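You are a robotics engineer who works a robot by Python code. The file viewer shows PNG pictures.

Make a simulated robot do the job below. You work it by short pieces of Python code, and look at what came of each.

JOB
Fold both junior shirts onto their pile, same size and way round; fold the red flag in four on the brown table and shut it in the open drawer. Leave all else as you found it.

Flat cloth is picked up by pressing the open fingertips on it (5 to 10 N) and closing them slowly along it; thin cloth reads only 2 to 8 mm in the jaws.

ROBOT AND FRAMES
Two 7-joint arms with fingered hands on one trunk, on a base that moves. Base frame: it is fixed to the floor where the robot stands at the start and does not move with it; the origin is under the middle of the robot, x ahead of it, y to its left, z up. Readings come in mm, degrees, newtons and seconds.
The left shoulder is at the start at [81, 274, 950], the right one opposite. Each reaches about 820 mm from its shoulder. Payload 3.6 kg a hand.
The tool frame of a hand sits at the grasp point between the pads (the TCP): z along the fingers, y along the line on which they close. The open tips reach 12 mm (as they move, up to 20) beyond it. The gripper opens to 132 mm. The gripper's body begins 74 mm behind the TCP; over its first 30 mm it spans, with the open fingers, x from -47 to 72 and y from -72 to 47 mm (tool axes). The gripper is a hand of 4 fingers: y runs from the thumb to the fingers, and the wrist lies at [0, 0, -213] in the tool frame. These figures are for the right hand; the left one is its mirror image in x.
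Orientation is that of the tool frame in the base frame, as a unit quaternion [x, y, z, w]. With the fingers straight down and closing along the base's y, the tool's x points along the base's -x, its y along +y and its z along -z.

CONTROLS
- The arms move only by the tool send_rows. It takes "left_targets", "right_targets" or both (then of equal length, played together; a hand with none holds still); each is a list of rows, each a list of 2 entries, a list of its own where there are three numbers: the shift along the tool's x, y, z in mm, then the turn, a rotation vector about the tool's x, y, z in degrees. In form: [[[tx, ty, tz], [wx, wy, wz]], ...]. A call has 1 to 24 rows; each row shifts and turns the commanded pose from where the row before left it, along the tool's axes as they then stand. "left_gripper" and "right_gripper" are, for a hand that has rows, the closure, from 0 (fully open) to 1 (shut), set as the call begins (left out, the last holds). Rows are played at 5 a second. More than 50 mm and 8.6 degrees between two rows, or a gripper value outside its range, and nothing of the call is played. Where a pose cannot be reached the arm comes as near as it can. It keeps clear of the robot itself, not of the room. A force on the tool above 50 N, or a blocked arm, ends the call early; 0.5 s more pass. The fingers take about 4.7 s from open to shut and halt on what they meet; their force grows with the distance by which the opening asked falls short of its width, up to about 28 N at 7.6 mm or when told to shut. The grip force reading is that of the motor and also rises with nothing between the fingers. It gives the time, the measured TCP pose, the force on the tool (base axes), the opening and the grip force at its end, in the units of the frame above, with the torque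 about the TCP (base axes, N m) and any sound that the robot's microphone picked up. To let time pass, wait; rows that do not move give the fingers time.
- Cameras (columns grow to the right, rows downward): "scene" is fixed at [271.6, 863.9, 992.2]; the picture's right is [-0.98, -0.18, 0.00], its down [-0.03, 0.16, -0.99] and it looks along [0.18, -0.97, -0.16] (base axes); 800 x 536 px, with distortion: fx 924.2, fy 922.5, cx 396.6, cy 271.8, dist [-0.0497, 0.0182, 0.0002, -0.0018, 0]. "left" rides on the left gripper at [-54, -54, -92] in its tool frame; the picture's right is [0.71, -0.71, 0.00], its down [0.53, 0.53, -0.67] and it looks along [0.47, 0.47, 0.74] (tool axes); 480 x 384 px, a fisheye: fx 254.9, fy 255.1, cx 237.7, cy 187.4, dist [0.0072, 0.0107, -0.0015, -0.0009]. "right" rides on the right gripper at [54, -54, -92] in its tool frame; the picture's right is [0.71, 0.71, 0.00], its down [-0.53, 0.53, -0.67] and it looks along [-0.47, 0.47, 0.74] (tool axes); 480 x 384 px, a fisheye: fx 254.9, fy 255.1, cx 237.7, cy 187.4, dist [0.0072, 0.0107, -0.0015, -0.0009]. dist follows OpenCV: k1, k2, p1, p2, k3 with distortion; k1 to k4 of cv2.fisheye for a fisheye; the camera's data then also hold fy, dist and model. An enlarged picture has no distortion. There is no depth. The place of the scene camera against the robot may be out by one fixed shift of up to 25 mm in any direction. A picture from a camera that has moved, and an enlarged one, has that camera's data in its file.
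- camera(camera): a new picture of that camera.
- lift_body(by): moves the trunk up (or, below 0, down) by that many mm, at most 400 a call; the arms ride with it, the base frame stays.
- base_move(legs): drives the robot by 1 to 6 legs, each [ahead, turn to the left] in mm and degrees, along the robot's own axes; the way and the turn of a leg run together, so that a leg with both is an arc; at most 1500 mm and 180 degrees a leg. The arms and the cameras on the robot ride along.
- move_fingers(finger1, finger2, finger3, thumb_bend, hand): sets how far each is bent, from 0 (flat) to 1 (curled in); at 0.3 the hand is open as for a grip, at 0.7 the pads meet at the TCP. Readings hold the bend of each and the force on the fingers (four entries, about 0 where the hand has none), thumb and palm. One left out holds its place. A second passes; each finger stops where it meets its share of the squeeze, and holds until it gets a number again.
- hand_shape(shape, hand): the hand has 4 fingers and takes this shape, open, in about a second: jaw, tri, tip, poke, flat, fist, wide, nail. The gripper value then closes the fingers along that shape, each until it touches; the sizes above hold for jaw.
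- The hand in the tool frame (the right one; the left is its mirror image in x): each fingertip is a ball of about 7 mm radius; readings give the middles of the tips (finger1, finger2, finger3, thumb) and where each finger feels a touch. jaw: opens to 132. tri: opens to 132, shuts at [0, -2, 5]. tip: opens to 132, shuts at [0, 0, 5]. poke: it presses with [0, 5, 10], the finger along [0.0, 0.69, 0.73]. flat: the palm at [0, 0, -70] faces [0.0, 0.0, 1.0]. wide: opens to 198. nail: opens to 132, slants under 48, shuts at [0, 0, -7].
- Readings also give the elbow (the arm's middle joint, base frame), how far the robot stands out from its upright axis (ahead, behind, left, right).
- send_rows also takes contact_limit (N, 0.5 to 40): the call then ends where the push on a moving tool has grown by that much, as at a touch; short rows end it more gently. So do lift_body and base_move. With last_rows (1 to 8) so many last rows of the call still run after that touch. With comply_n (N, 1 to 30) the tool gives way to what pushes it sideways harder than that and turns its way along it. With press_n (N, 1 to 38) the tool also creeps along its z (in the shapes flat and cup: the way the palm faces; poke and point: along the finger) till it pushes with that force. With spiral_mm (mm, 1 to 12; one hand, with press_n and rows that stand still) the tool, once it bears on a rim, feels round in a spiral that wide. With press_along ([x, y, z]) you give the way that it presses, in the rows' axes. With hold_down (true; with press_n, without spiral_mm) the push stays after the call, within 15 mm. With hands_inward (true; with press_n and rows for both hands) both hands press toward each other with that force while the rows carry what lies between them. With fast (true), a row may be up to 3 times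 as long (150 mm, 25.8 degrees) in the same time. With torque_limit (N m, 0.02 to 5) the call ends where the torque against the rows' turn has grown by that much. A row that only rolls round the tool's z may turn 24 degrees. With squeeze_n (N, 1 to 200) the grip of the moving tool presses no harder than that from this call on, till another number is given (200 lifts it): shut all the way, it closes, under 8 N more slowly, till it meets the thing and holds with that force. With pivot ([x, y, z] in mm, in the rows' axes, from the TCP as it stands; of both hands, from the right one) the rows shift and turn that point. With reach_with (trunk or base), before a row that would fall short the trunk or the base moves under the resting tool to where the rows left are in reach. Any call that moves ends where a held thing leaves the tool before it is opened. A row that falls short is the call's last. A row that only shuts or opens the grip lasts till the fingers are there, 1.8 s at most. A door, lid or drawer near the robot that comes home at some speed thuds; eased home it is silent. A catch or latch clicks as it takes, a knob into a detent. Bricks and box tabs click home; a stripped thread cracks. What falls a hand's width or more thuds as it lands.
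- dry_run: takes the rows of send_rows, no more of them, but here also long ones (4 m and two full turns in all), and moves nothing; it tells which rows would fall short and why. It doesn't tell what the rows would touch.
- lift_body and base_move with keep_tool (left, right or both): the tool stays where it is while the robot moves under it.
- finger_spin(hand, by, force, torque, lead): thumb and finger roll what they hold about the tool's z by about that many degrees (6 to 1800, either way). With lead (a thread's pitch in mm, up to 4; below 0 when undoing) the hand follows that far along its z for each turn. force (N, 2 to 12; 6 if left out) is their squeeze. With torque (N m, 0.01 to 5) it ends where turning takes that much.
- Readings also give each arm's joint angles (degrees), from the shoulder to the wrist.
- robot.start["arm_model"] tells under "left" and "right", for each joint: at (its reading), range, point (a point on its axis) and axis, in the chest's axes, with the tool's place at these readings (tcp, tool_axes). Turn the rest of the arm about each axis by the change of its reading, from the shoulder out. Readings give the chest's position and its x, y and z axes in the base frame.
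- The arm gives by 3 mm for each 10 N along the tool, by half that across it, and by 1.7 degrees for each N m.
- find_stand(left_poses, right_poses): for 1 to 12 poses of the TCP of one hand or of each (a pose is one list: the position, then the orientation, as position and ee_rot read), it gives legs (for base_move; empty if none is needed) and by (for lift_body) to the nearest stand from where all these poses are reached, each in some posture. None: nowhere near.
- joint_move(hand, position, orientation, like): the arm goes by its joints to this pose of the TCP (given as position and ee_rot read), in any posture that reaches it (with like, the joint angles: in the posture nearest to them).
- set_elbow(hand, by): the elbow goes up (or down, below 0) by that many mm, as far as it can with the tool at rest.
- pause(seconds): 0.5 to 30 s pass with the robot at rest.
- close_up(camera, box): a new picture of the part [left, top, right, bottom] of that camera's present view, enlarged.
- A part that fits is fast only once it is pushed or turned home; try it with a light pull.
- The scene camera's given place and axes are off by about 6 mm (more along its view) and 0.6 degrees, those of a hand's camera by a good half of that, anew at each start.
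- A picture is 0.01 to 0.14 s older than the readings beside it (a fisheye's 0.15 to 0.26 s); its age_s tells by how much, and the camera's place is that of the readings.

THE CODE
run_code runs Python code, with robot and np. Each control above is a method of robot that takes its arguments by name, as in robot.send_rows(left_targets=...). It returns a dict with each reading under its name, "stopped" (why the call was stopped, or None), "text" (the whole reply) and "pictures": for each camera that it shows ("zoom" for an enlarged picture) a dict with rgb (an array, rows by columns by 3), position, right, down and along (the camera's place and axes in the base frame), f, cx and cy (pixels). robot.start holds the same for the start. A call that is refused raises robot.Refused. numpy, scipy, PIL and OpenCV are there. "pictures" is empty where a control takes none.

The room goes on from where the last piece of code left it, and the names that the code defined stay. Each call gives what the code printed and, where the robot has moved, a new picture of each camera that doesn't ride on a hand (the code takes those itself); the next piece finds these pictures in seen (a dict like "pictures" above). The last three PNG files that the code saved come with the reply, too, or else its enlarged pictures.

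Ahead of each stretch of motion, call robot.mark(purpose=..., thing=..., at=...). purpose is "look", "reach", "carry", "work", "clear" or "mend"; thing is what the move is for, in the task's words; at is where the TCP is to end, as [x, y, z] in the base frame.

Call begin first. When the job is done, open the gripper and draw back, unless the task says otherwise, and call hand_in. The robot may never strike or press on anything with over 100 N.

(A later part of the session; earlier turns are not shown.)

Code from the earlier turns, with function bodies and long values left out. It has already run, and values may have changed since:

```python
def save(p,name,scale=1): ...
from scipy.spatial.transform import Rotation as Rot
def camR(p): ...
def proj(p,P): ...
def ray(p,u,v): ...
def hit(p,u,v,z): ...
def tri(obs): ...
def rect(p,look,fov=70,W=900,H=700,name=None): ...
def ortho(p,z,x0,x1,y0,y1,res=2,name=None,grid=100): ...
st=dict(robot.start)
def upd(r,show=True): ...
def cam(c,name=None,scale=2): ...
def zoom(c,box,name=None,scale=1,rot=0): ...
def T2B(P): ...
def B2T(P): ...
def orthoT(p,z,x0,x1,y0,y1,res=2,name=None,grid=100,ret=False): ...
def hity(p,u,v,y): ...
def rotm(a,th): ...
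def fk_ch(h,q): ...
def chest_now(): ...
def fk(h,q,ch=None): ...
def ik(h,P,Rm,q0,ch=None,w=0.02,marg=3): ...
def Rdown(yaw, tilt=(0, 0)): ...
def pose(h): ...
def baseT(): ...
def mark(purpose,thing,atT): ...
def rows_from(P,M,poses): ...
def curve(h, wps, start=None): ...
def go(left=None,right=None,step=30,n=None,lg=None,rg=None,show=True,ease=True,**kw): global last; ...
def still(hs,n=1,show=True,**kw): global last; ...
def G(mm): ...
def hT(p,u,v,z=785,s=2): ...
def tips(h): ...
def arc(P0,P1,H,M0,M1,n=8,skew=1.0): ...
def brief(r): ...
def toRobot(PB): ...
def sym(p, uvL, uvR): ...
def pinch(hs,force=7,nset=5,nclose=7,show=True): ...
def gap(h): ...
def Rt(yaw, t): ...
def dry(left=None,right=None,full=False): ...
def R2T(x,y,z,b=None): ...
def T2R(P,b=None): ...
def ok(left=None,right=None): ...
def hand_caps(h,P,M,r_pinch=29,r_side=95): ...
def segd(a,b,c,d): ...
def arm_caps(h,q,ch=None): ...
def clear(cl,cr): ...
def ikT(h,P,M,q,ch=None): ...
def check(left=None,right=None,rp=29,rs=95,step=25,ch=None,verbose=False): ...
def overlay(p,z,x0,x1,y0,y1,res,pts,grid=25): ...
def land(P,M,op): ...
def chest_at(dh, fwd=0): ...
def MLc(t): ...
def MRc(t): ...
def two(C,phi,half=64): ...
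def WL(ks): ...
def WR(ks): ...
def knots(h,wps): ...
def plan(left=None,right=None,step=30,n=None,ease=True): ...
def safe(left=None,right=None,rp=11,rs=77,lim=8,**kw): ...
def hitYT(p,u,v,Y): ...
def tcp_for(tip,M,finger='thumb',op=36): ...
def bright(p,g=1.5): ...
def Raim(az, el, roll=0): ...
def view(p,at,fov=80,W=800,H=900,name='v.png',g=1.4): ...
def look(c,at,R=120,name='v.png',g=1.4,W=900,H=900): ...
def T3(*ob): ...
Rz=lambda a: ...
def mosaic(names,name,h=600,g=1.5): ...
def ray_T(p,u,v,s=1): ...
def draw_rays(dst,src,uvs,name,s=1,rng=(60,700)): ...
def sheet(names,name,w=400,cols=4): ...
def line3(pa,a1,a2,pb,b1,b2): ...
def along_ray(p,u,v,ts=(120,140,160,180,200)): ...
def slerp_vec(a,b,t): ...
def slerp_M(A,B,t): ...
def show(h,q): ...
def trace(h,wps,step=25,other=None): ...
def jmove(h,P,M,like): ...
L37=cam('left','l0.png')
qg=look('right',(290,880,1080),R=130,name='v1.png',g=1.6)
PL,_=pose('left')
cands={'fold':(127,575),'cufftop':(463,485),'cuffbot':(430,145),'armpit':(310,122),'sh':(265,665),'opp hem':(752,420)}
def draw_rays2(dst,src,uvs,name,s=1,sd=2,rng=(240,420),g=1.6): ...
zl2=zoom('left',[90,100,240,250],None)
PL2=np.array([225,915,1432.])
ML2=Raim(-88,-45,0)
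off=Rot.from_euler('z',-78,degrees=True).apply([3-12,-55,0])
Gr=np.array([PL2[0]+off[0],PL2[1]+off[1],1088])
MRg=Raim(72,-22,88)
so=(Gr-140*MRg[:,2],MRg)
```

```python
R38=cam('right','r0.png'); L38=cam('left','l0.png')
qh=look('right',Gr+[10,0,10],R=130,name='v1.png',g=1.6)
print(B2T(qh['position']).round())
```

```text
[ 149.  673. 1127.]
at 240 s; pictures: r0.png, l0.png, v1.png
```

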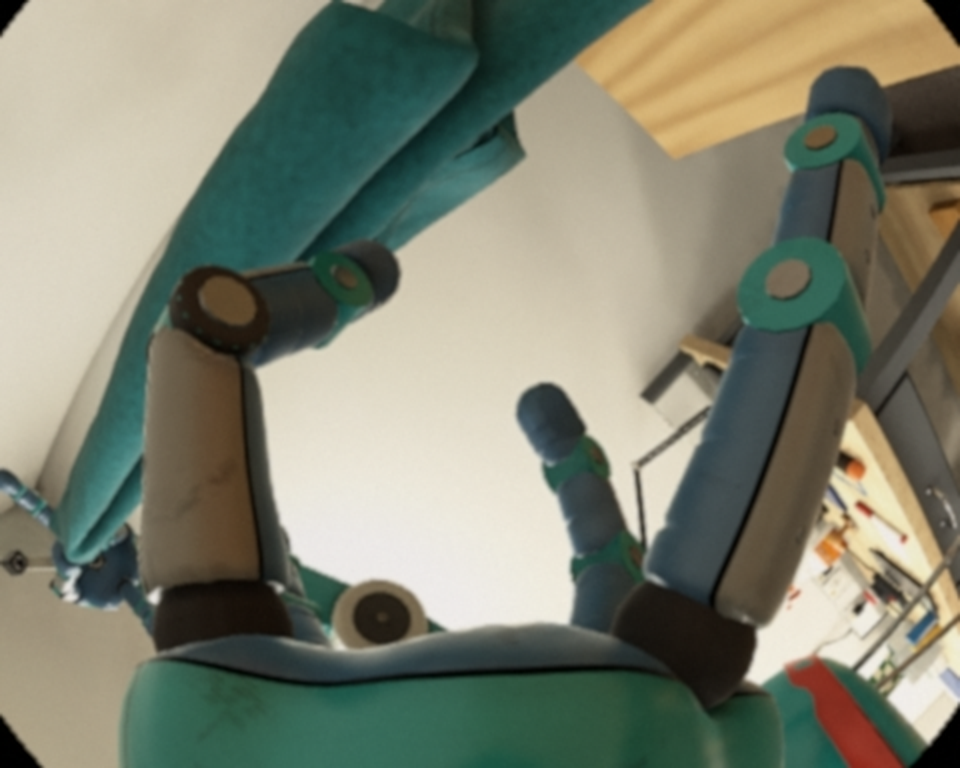

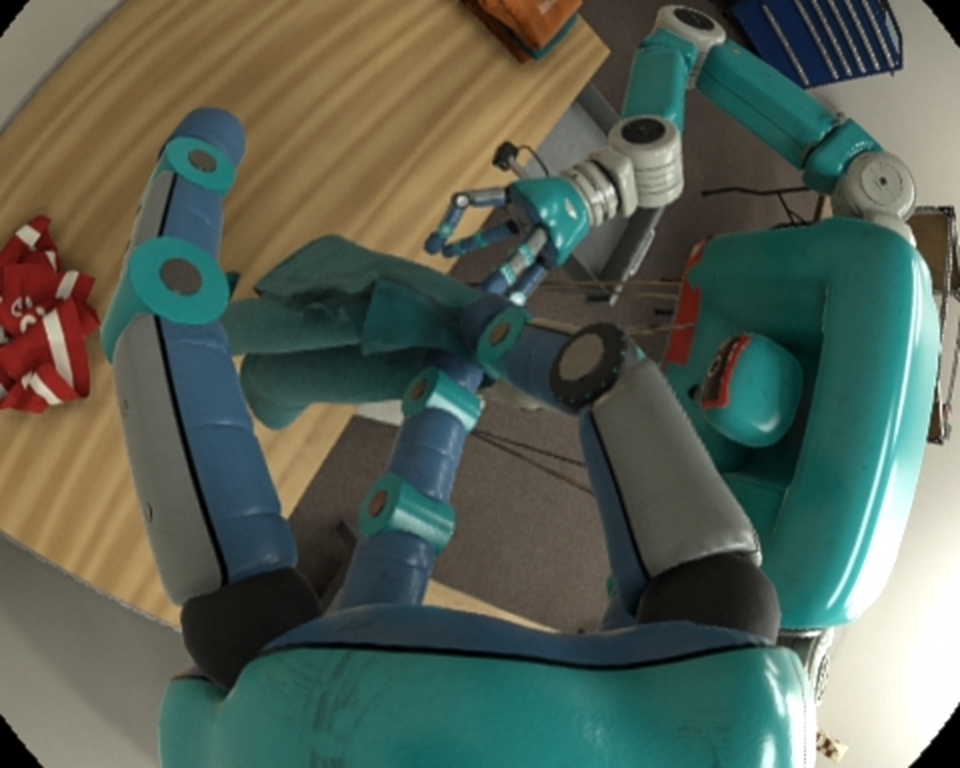

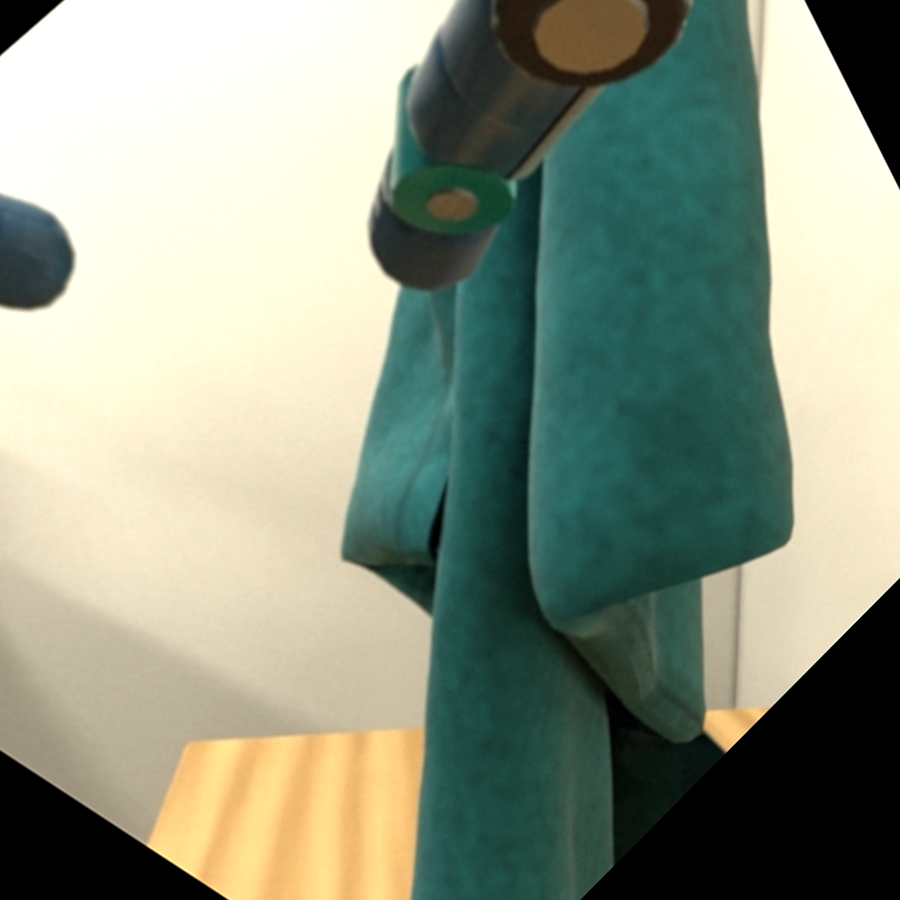

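```python
def moved(p,P0,P1,dyaw):
    Rz_=Rot.from_euler('z',dyaw,degrees=True).as_matrix(); q=dict(p)
    q['position']=T2B(P1)+Rz_@(np.array(p['position'])-T2B(P0))
    for k in('right','down','along'): q[k]=Rz_@np.array(p[k])
    return q
PLn=pose('left')[0]
qg2=moved(qg,PL,PLn,-78)
for n,a,b in [('cufftop',(463,485),(430,558)),('fold',(127,575),(343,557)),('opp hem',(752,420),(560,625)),('cuff mid',(450,330),(452,400))]:
    print(n,T3((qg2,*a,1),(qh,*b,1)))
qi=look('right',(172,915,1085),R=50,name='v1.png',g=1.8)
```

```text
cufftop (array([ 172.3,  899.8, 1070.7]), array([1.2, 1.2]))
fold (array([ 147.9,  990.8, 1048.4]), array([0.4, 0.4]))
opp hem (array([ 186.8,  814.2, 1084.5]), array([6.1, 6.1]))
cuff mid (array([ 178.8,  904.3, 1114.7]), array([1.8, 1.8]))
at 240 s; pictures: v1.png
```

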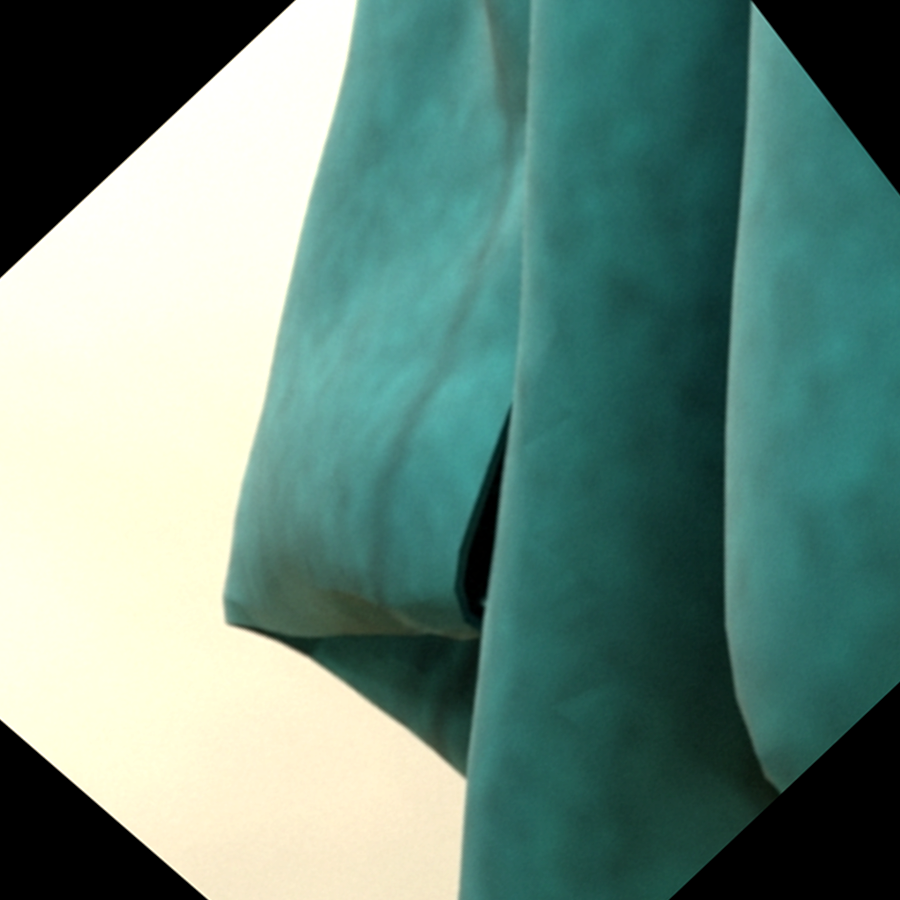

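```python
for uv in [(490,470),(462,560),(512,405),(500,520)]:
    o,d=ray_T(qi,*uv); t=(902-o[1])/d[1]; print(uv,(o+t*d).round(1))
print(st['right_fingertips'])
MRg=Raim(60,-22,88); th=np.array([0,-29,5.])
T1=np.array([184,897,1084.]); P1=T1-MRg@th
T0=np.array([168,860,1092.]); P0=T0-MRg@th
print(P0,P1,'cam',P1+MRg@[54,-54,-92])
mark('reach','teal junior shirt, cuff',P1)
r=safe(right=[(P0,MRg),(P1,MRg)],rp=29,rs=90,step=16)
R39=cam('right','r0.png')
qj=look('right',(172,905,1085),R=50,name='v1.png',g=1.8)
```

```text
(490, 470) [ 175.  902. 1085.]
(462, 560) [ 172.1  902.  1075.4]
(512, 405) [ 177.3  902.  1091.9]
(500, 520) [ 176.1  902.  1079.6]
[[96.4, 0.7, -8.8], [0.0, 28.8, 4.7], [-96.0, -0.1, -9.5], [-0.1, -29.2, 4.9]]
[ 140.39  870.15 1092.93] [ 156.39  907.15 1084.93] cam [ 152.36  788.45 1071.11]
n 5 hands (216.3, 'f2', 'sideB', 0) arms (293.9, 'sideA', 'fore', 4) ik err 5.0 q end {'left': [98, 30, -40, 39, -65, 104, -61], 'right': [7, -22, -19, 100, -163, 51, 54]}
[4 rows] right hand would fall short: row 2, 3, 4 (row 2: joint 5 at its end (1 is at the shoulder); short by 4.0 mm and 0.0 degrees; another posture of the arm reaches the last pose; with reach_with the robot looks for a place from which the rows are in reach)
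NOT RUN
at 240 s; pictures: scene, r0.png, v1.png
```

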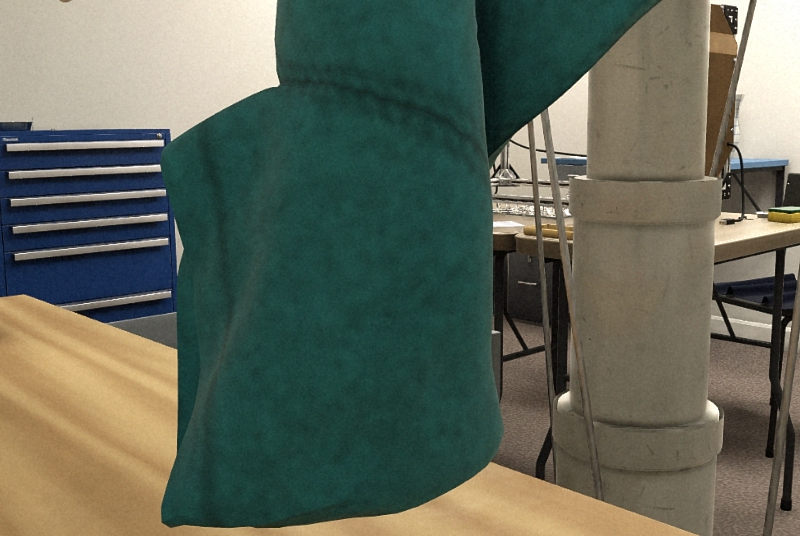

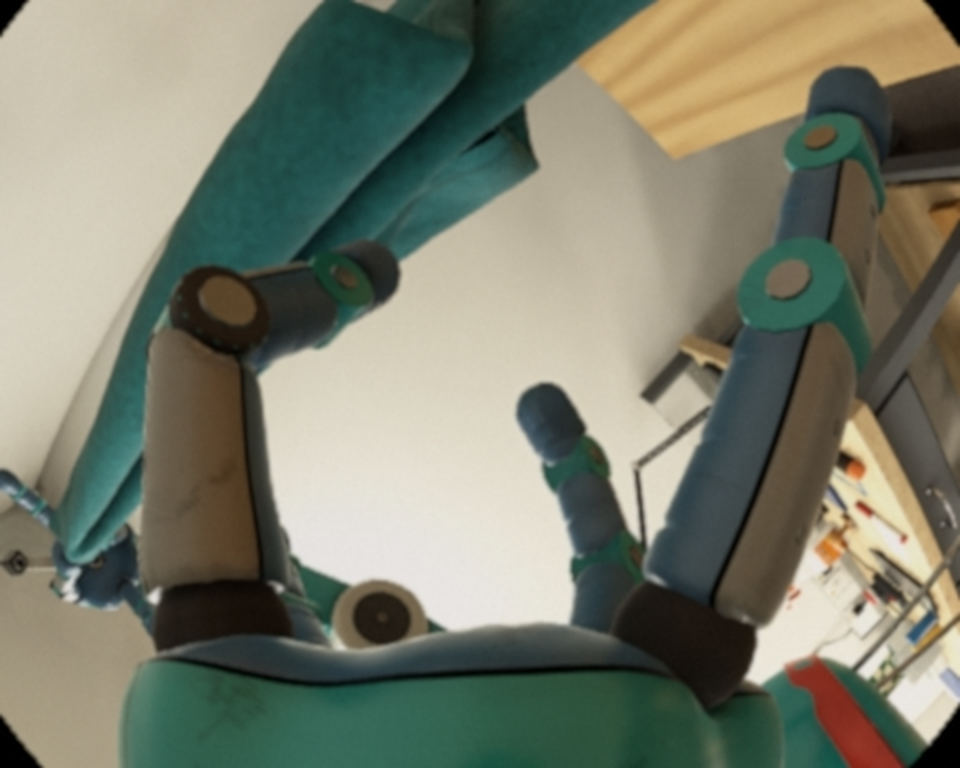

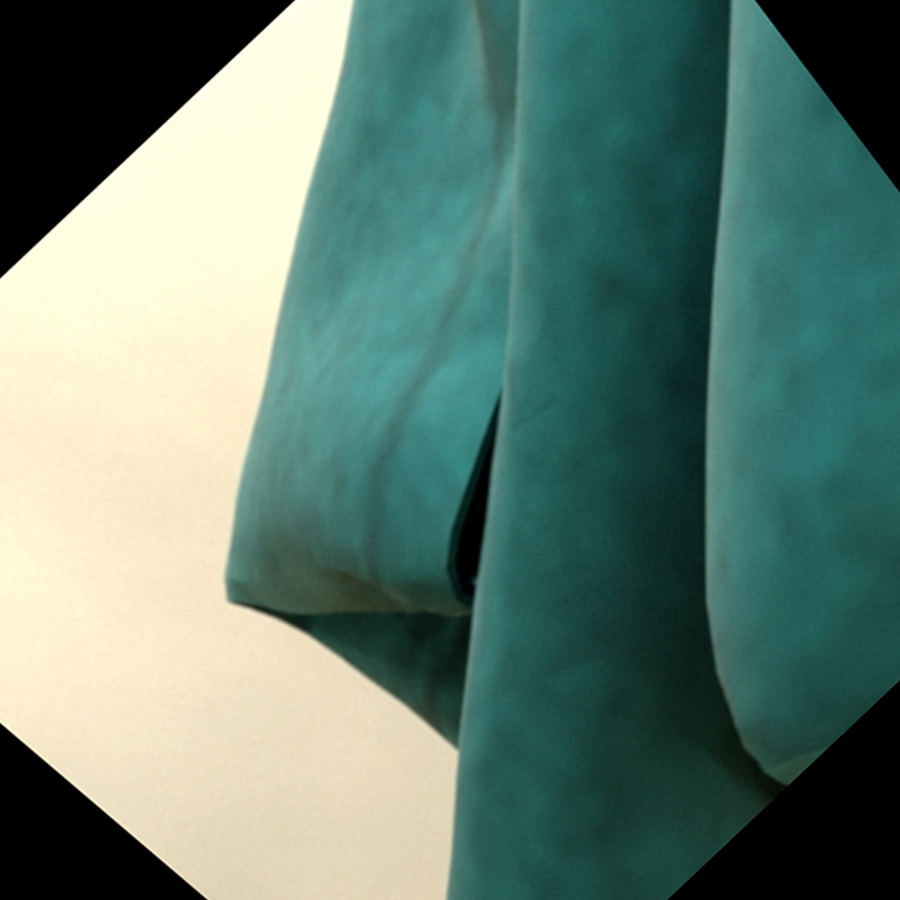

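```python
for az,el,ro in [(62,-30,88),(62,-30,78),(62,-30,98),(66,-28,78),(66,-26,75),(70,-24,78)]:
    M=Raim(az,el,ro); P1=T1-M@th; P0=T0-M@th
    print((az,el,ro),'P1',P1.round(),'up',(P1+M@[-96,0,-9]).round(),'low',(P1+M@[96,0,-9]).round(),'f2',(P1+M@[0,29,5]).round(),'cam',(P1+M@[60,-60,-98]).round())
    dry(right=[(P0,M),(P1,M),(P1+[-5,14,0],M)])
```

```text
(62, -30, 88) P1 [ 156.  906. 1086.] up [ 172.  943. 1173.] low [ 133.  856. 1007.] f2 [ 132.  923. 1082.] cam [ 158.  777. 1085.]
[4 rows] right hand would fall short: row 2, 3, 4 (row 2: joint 5 at its end (1 is at the shoulder); short by 5.0 mm and 1.0 degrees; another posture of the arm reaches the last pose; with reach_with the robot looks for a place from which the rows are in reach)
(62, -30, 78) P1 [ 156.  904. 1081.] up [ 156.  948. 1167.] low [ 147.  846. 1004.] f2 [ 131.  918. 1074.] cam [ 168.  775. 1090.]
[4 rows] right hand would fall short: row 2, 3, 4 (row 2: joint 5 at its end (1 is at the shoulder); short by 5.0 mm and 1.0 degrees; another posture of the arm reaches the last pose; with reach_with the robot looks for a place from which the rows are in reach)
(62, -30, 98) P1 [ 158.  908. 1090.] up [ 188.  937. 1177.] low [ 120.  866. 1012.] f2 [ 135.  928. 1091.] cam [ 147.  780. 1080.]
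[4 rows] right hand would fall short: row 2, 3, 4 (row 2: joint 5 at its end (1 is at the shoulder); short by 6.0 mm and 1.0 degrees; another posture of the arm reaches the last pose; with reach_with the robot looks for a place from which the rows are in reach)
(66, -28, 78) P1 [ 155.  902. 1081.] up [ 152.  943. 1168.] low [ 152.  846. 1002.] f2 [ 130.  915. 1073.] cam [ 176.  774. 1086.]
[4 rows] right hand would fall short: row 4 (row 4: joint 5 at its end (1 is at the shoulder); short by 16.0 mm and 0.0 degrees; another posture of the arm reaches the last pose; with reach_with the robot looks for a place from which the rows are in reach)
(66, -26, 75) P1 [ 155.  901. 1079.] up [ 146.  941. 1167.] low [ 158.  847. 1000.] f2 [ 130.  914. 1071.] cam [ 179.  774. 1084.]
[4 rows] right hand would fall short: row 4 (row 4: joint 5 at its end (1 is at the shoulder); short by 20.0 mm and 0.0 degrees; another posture of the arm reaches the last pose; with reach_with the robot looks for a place from which the rows are in reach)
(70, -24, 78) P1 [ 155.  900. 1081.] up [ 146.  935. 1170.] low [158. 850. 998.] f2 [ 129.  912. 1073.] cam [ 185.  774. 1078.]
[4 rows] every row is in reach
at 240 s; pictures: scene
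```

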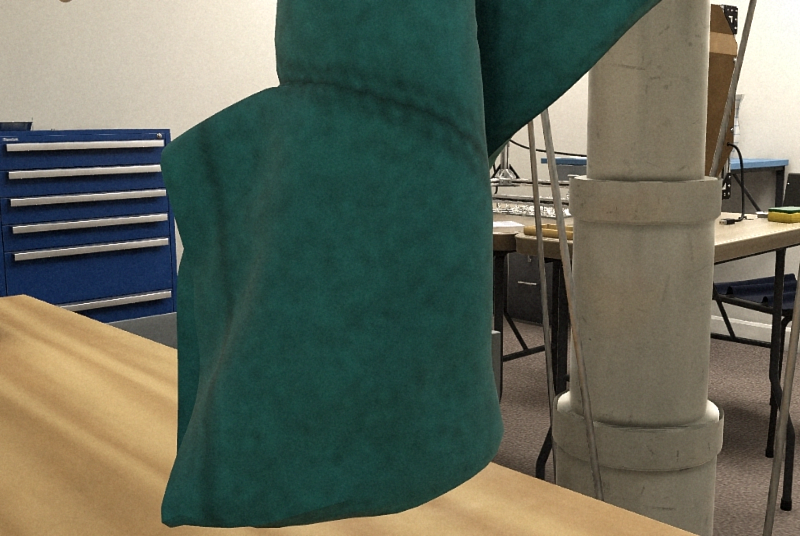

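```python
th=np.array([0,-48,5.])
for az,el,ro in [(70,-24,84),(72,-22,86),(74,-22,86),(76,-22,86)]:
    M=Raim(az,el,ro); P1=T1-M@th; P0=np.array([172,862,1092.])-M@th; P2=P1-12*M[:,1]+np.array([0,17,0])
    print((az,el,ro),'P1',P1.round(),'P2',P2.round(),'up',(P2+M@[-96,0,-9]).round(),'low',(P2+M@[96,0,-9]).round(),'kn',(P1+M@[0,-58,-32]).round(),'cam',(P2+M@[60,-60,-98]).round())
    dry(right=[(P0,M),(P1,M),(P2,M)]); check(right=[(P0,M),(P1,M),(P2,M)])
```

```text
(70, -24, 84) P1 [ 137.  907. 1081.] P2 [ 148.  921. 1083.] up [ 149.  953. 1173.] low [142. 873. 999.] kn [ 182.  862. 1100.] cam [ 172.  793. 1074.]
[4 rows] every row is in reach
n 7 hands (213.2, 'f2', 'sideB', 0) arms (273.0, 'sideA', 'fore', 6) ik err 0.0 q end {'left': [98, 30, -40, 39, -65, 104, -61], 'right': [34, 11, -49, 99, -161, 44, 101]}
(72, -22, 86) P1 [ 137.  906. 1083.] P2 [ 148.  920. 1084.] up [ 150.  948. 1176.] low [141. 876. 998.] kn [ 183.  862. 1099.] cam [ 175.  794. 1069.]
[4 rows] every row is in reach
n 7 hands (213.0, 'f2', 'sideB', 0) arms (280.3, 'sideA', 'fore', 6) ik err 0.0 q end {'left': [98, 30, -40, 39, -65, 104, -61], 'right': [38, 16, -54, 99, -161, 38, 109]}
(74, -22, 86) P1 [ 136.  905. 1083.] P2 [ 148.  919. 1084.] up [ 149.  947. 1176.] low [142. 874. 998.] kn [ 184.  862. 1099.] cam [ 179.  793. 1069.]
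[4 rows] every row is in reach
n 7 hands (213.3, 'f2', 'sideB', 0) arms (281.4, 'sideA', 'fore', 6) ik err 0.0 q end {'left': [98, 30, -40, 39, -65, 104, -61], 'right': [42, 19, -59, 99, -160, 35, 114]}
(76, -22, 86) P1 [ 136.  903. 1083.] P2 [ 148.  917. 1084.] up [ 148.  946. 1176.] low [144. 873. 998.] kn [ 185.  862. 1099.] cam [ 183.  793. 1069.]
[4 rows] every row is in reach
n 6 hands (214.5, 'f2', 'sideB', 0) arms (282.5, 'sideA', 'fore', 5) ik err 0.0 q end {'left': [98, 30, -40, 39, -65, 104, -61], 'right': [44, 21, -60, 98, -156, 33, 113]}
at 240 s; pictures: scene
```

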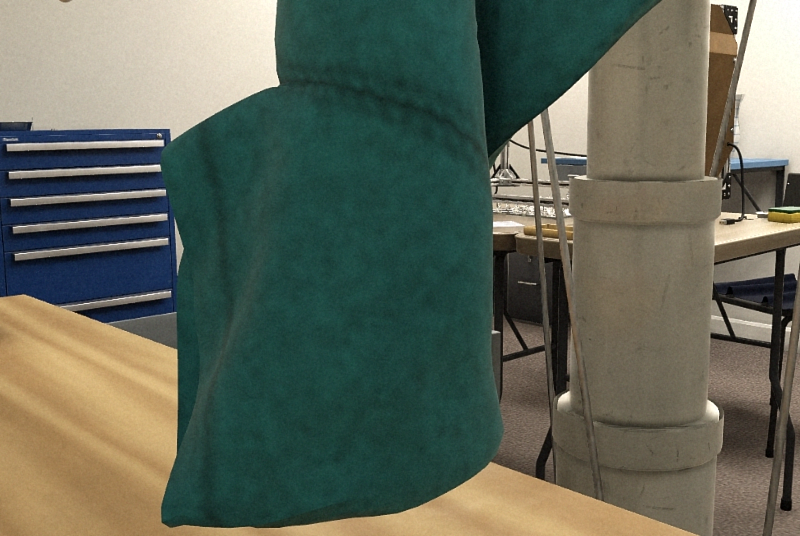

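```python
MRg=Raim(72,-22,86); P1=np.array([185,893,1084.])-MRg@th; P0=np.array([172,858,1092.])-MRg@th
mark('reach','teal junior shirt, cuff',P1)
r=go(right=[(P0,MRg),(P1,MRg)],n=8,rg=G(82))
print(st['right_fingertips'])
```

```text
t=241.8 stop=None baseT=[-273.1  683.9   17.6] chestz=1346.7
 left: T=[ 224.4  914.9 1431.8] z_ax=[ 0.02 -0.71 -0.7 ] y_ax=[-0.02  0.7  -0.71] F=[-0.3  1.2 -3.3] open=0.0 ff=28.7 q=[98, 30, -40, 39, -65, 104, -61]
 right: T=[ 137.3  902.1 1083. ] z_ax=[ 0.28  0.88 -0.38] y_ax=[-0.96  0.28 -0.06] F=[-0.4 -0.7 -0.2] open=81.5 ff=0.0 q=[34, 18, -53, 104, -162, 40, 108]
  >> stops so far: 1, the hardest at 52 N
[[96.4, 0.7, -8.8], [-0.2, 48.5, 5.4], [-96.0, -0.1, -9.5], [0.7, -47.1, 4.6]]
at 242 s; pictures: scene
```

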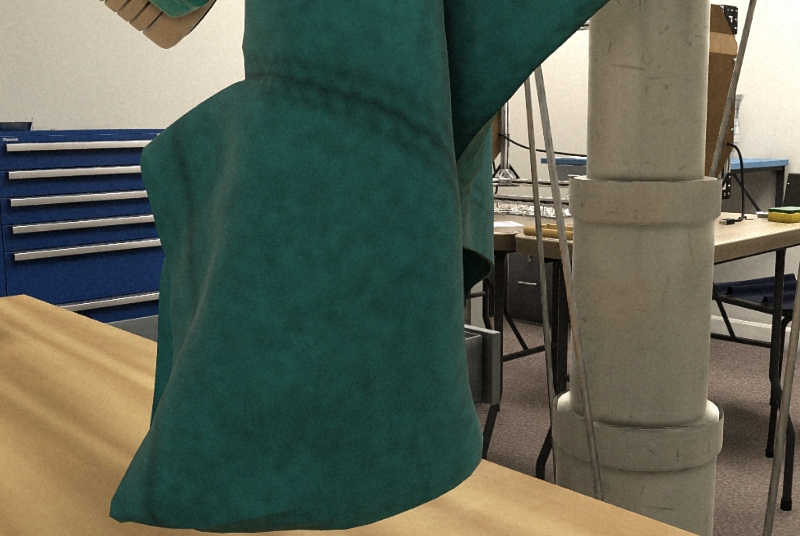

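```python
R39=cam('right','r0.png')
qj=look('right',(172,900,1085),R=50,name='v1.png',g=1.8)
P,M=pose('right'); print(P+M@np.array(st['right_fingertips'][3]),B2T(qj['position']))
```

```text
[ 183.66  892.73 1083.39] [ 160.07  786.39 1070.5 ]
at 243 s; pictures: r0.png, v1.png
```

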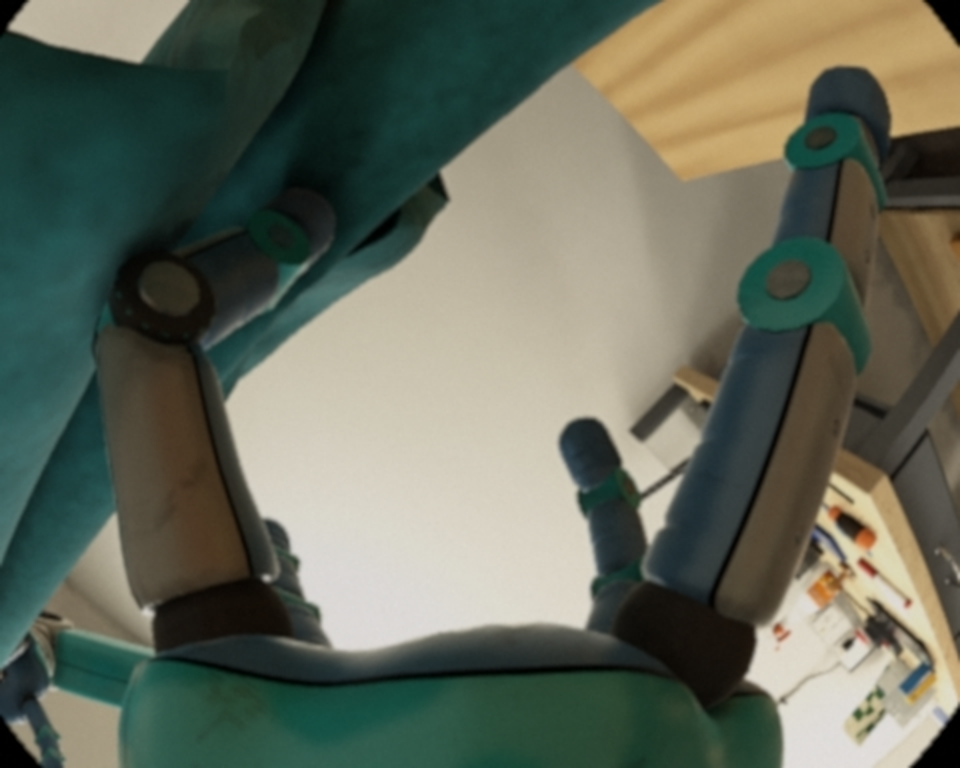

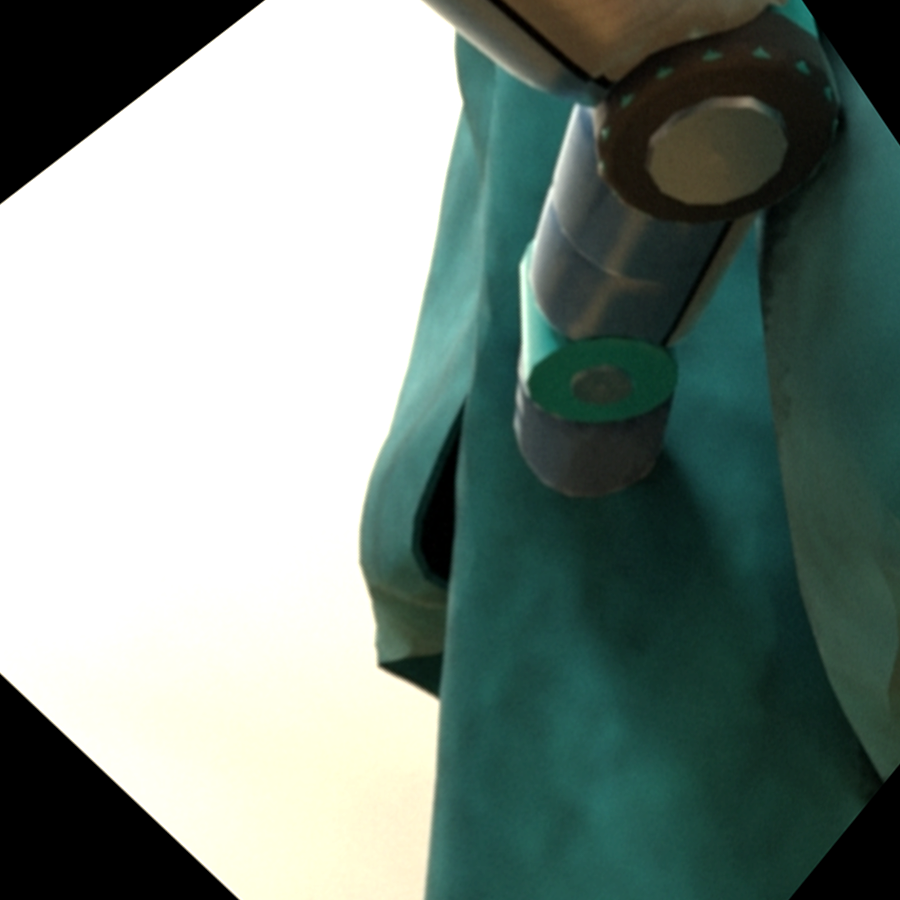

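```python
for uv in [(462,505),(418,530),(445,450),(590,430)]:
    o,d=ray_T(qj,*uv); print(uv,[(o+(y-o[1])/d[1]*d).round(1) for y in (895,905,920)])
th=np.array(st['right_fingertips'][3])
Pa=np.array([174,896,1080.])-MRg@th; Pb=np.array([176,907,1079.])-MRg@th
r=go(right=[(Pa,MRg),(Pb,MRg)],n=4)
```

```text
(462, 505) [array([ 172.7,  895. , 1078.5]), array([ 173.9,  905. , 1079.3]), array([ 175.7,  920. , 1080.4])]
(418, 530) [array([ 168.1,  895. , 1075.9]), array([ 168.8,  905. , 1076.4]), array([ 169.9,  920. , 1077.1])]
(445, 450) [array([ 170.9,  895. , 1084.4]), array([ 171.9,  905. , 1085.6]), array([ 173.4,  920. , 1087.5])]
(590, 430) [array([ 186.7,  895. , 1086.7]), array([ 189.1,  905. , 1088.2]), array([ 192.8,  920. , 1090.5])]
t=245.8 stop=None baseT=[-273.1  683.9   17.6] chestz=1346.7
 left: T=[ 224.5  915.1 1431.7] z_ax=[ 0.02 -0.71 -0.7 ] y_ax=[-0.02  0.7  -0.71] F=[-0.4  1.3 -3.4] open=0.0 ff=27.7 q=[98, 30, -40, 39, -65, 104, -61]
 right: T=[ 130.8  916.6 1078.2] z_ax=[ 0.29  0.88 -0.37] y_ax=[-0.96  0.28 -0.07] F=[-0.3 -0.9  0. ] open=81.5 ff=0.0 q=[33, 14, -53, 102, -164, 40, 106]
  >> stops so far: 1, the hardest at 52 N
at 246 s; pictures: scene
```

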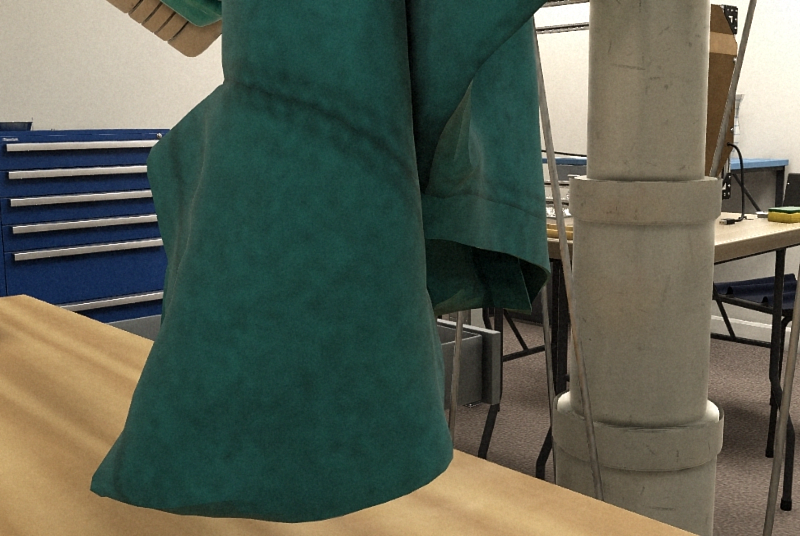

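```python
R39=cam('right','r0.png')
qk=look('right',(170,905,1082),R=45,name='v1.png',g=1.8)
P,M=pose('right'); print(P+M@np.array(st['right_fingertips'][3]),B2T(qk['position']))
```

```text
[ 177.15  907.1  1079.13] [ 152.69  801.15 1065.6 ]
at 247 s; pictures: r0.png, v1.png
```

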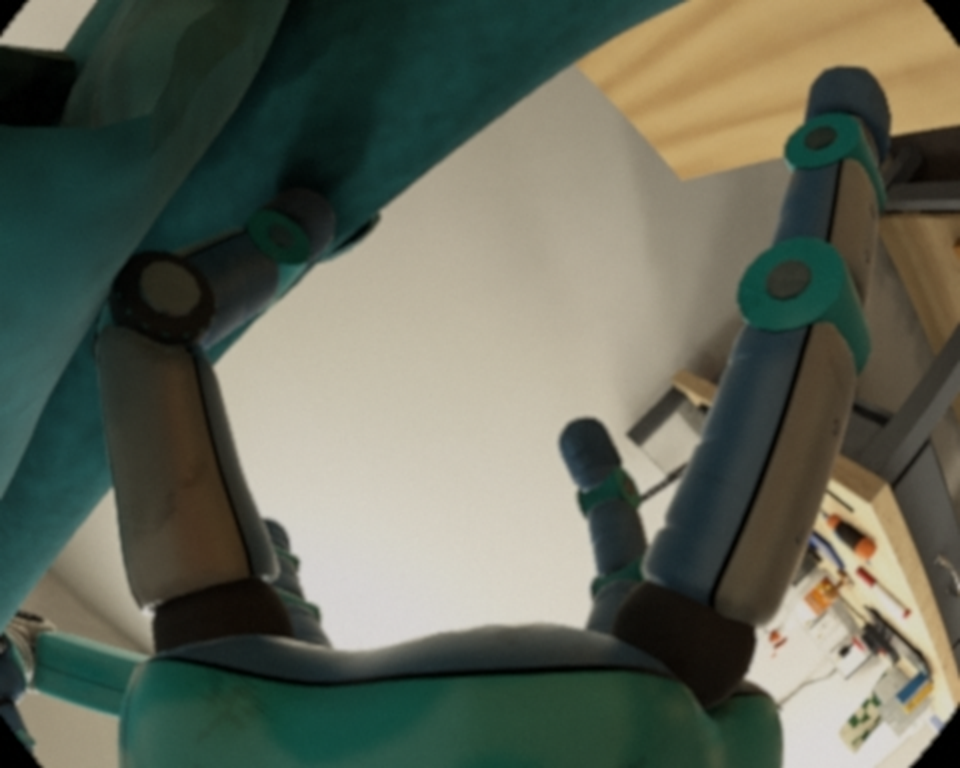

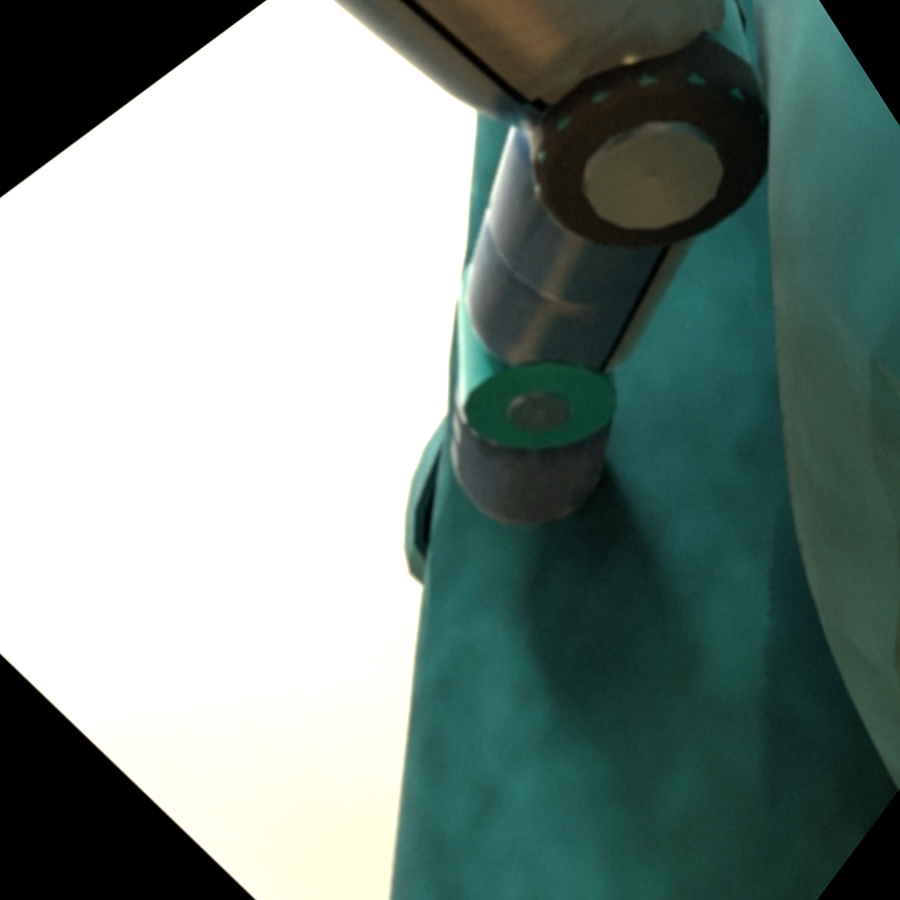

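```python
PL3=np.array([285,935,1432.]); ML3=Raim(37,-45,0)
off=Rot.from_euler('z',125,degrees=True).apply([147.9-224.3,990.8-914.8,0]); Ff=np.array([PL3[0]+off[0],PL3[1]+off[1],1048]); print(Ff)
MRg=Raim(64,-22,88); Gr=Ff+[9,20,22]
so=(Gr-135*MRg[:,2],MRg)
PLn,MLn=pose('left')
Lw=[(PLn+[5,2,0],Raim(-80,-45,0)),(PLn*0.5+PL3*0.5,Raim(-22,-45,0)),(PL3,ML3)]
Rw=[(np.array([105,825,1105.]),Raim(72,-22,86)),(np.array([140,745,1120.]),Raim(68,-22,87)),so]
check(left=Lw+[Lw[-1]],right=Rw+[(Gr,MRg)],rp=29,rs=90); dry(left=Lw+[Lw[-1]],right=Rw+[(Gr,MRg)])
mark('mend','teal junior shirt, sleeve',Gr)
r=safe(left=Lw,right=Rw,rp=29,rs=90,step=26,rg=G(50))
print(gap('left'))
```

```text
[ 266.57  828.82 1048.  ]
n 33 hands (228.9, 'f2', 'sideB', 28) arms (293.9, 'sideA', 'fore', 0) ik err 0.0 q end {'left': [110, 26, -66, 65, -119, 99, 75], 'right': [39, 25, -48, 89, -147, 29, 102]}
[24 rows] every row is in reach
n 23 hands (229.5, 'sideA', 'sideB', 9) arms (295.3, 'sideA', 'fore', 0) ik err 0.0 q end {'left': [110, 26, -66, 65, -119, 99, 75], 'right': [27, 44, -40, 119, -146, 37, 107]}
[20 rows] every row is in reach
t=253.8 stop=None baseT=[-273.1  683.9   17.6] chestz=1346.1
 left: T=[ 285.3  934.8 1432.2] z_ax=[ 0.56  0.43 -0.71] y_ax=[-0.57 -0.42 -0.71] F=[-0.9  4.   0.2] open=0.0 ff=28.0 q=[111, 27, -68, 65, -117, 98, 76]
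 right: T=[ 220.   735.9 1120.1] z_ax=[ 0.41  0.83 -0.38] y_ax=[-0.9   0.43 -0.03] F=[-0.6 -0.3 -0.2] open=49.3 ff=0.1 q=[25, 41, -38, 120, -145, 40, 104]
  >> stops so far: 1, the hardest at 52 N
9.1
at 254 s; pictures: scene
```

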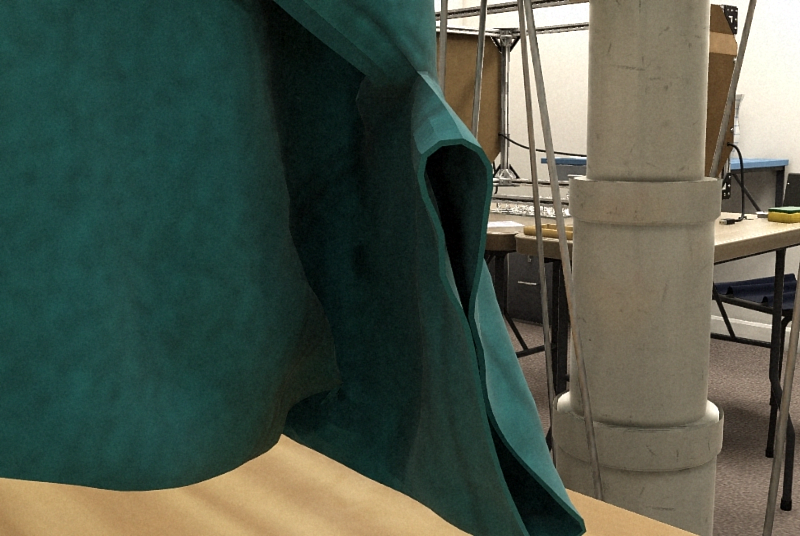

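```python
R40=cam('right','r0.png'); L40=cam('left','l0.png')
ql=look('right',Gr+[0,0,10],R=130,name='v1.png',g=1.6)
print(B2T(ql['position']).round())
```

```text
[ 223.  618. 1107.]
at 255 s; pictures: r0.png, l0.png, v1.png
```

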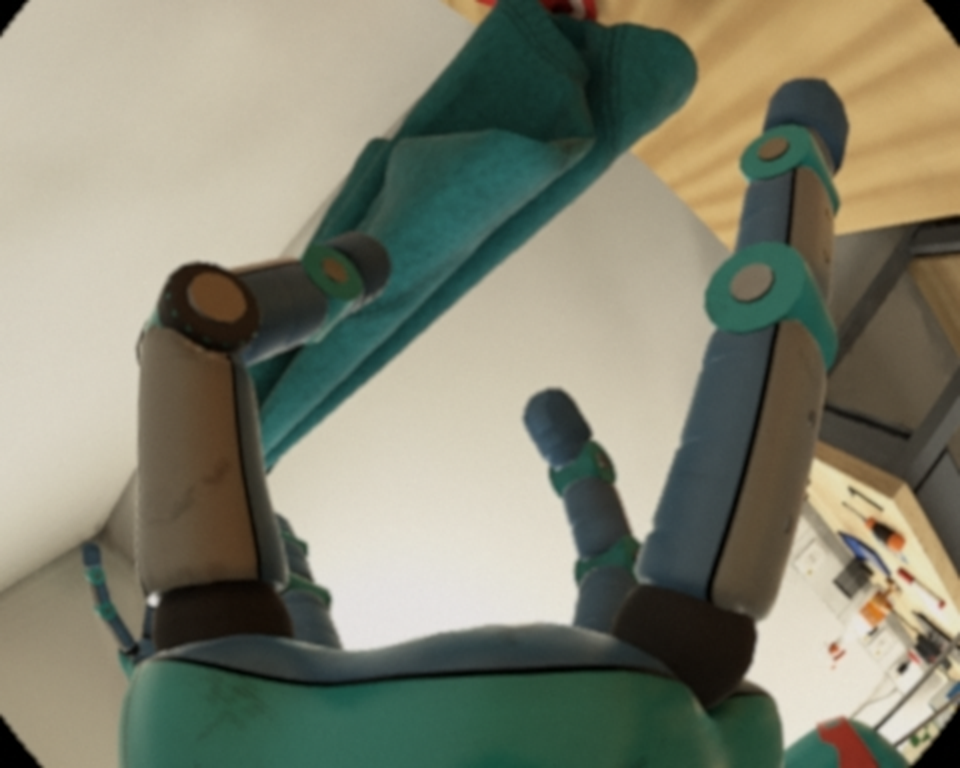

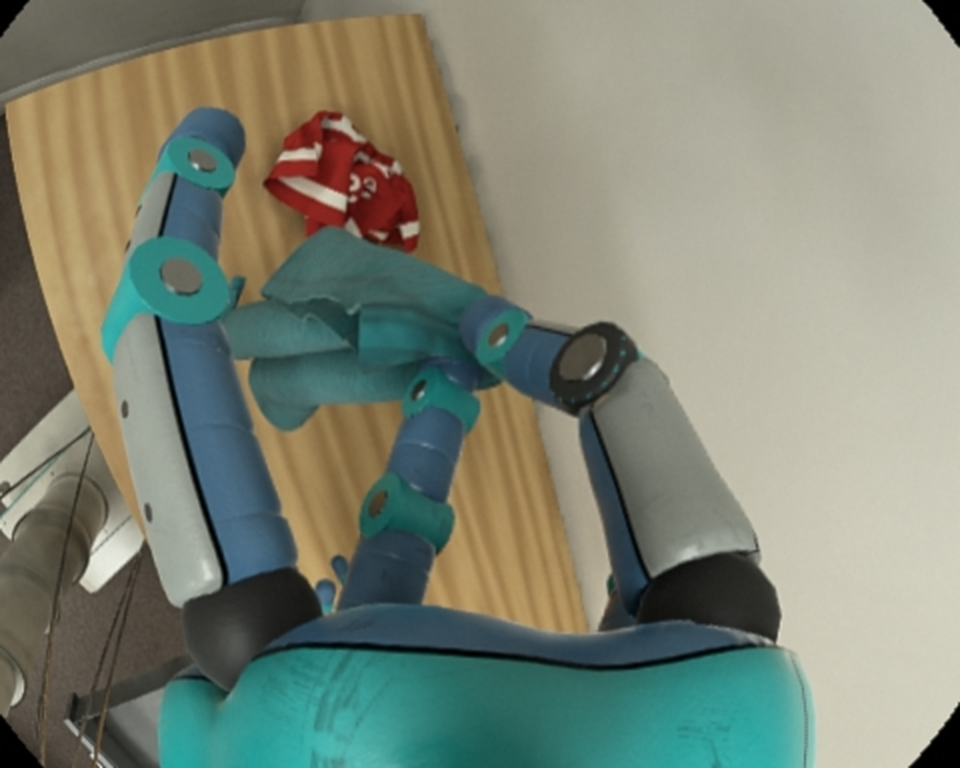

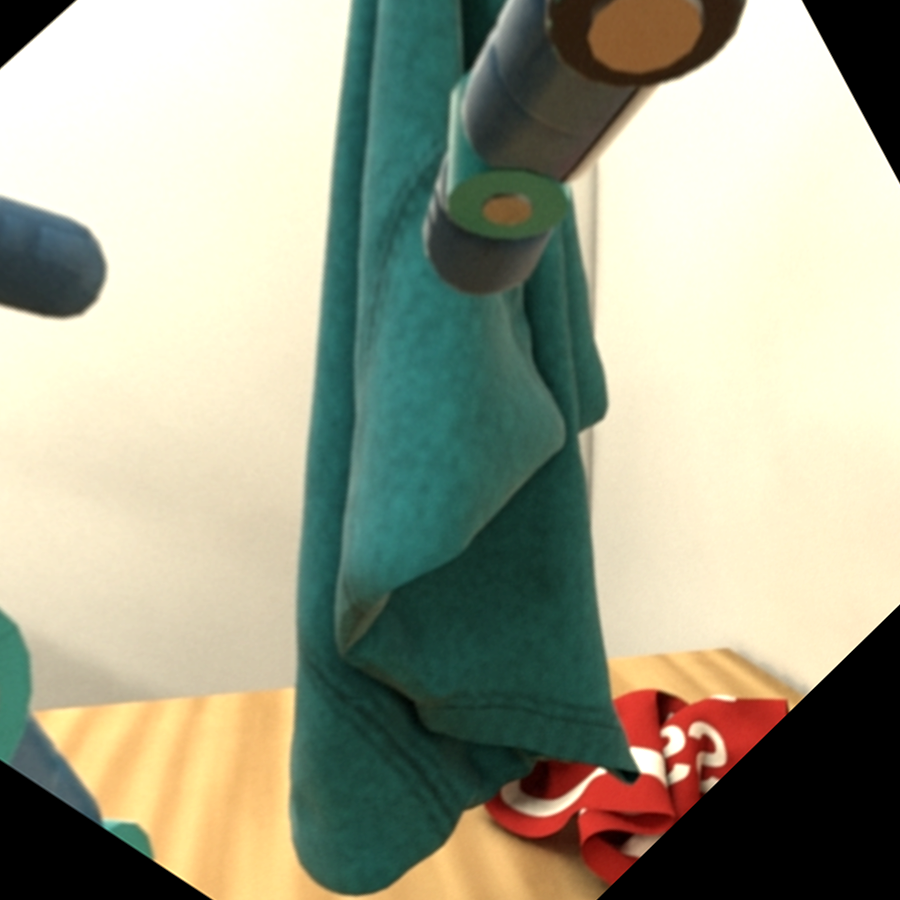

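```python
ql=look('right',Gr+[0,0,10],R=130,name='v1.png',g=1.6)
PL3n=pose('left')[0]
qg3=moved(qg,PL,PL3n,47); qh3=moved(qh,PLn,PL3n,125)
print(T3((qg3,127,575,1),(ql,345,655,1)),T3((qh3,343,557,1),(ql,345,655,1)),T3((qg3,127,575,1),(ql,345,655,1),(qh3,343,557,1)))
print(T3((qg3,463,485,1),(ql,563,440,1)),T3((qg3,265,665,1),(ql,425,725,1)),T3((ql,345,655,1),(L40,288,428,2)))
qm_=look('right',Ff+[0,0,22],R=55,name='v2.png',g=1.8)
```

```text
(array([ 243.7,  840.4, 1034.9]), array([9.9, 9.9])) (array([ 239.7,  807.7, 1038.3]), array([1.9, 1.9])) (array([ 250.8,  826.1, 1040.7]), array([12.5, 13.5,  8.6]))
(array([ 329. ,  898.5, 1074.6]), array([2.2, 2.2])) (array([ 271. ,  867.6, 1003.4]), array([13.2, 13.2])) (array([ 256.6,  837. , 1026.5]), array([13.2, 13.2]))
at 255 s; pictures: v1.png, v2.png
```

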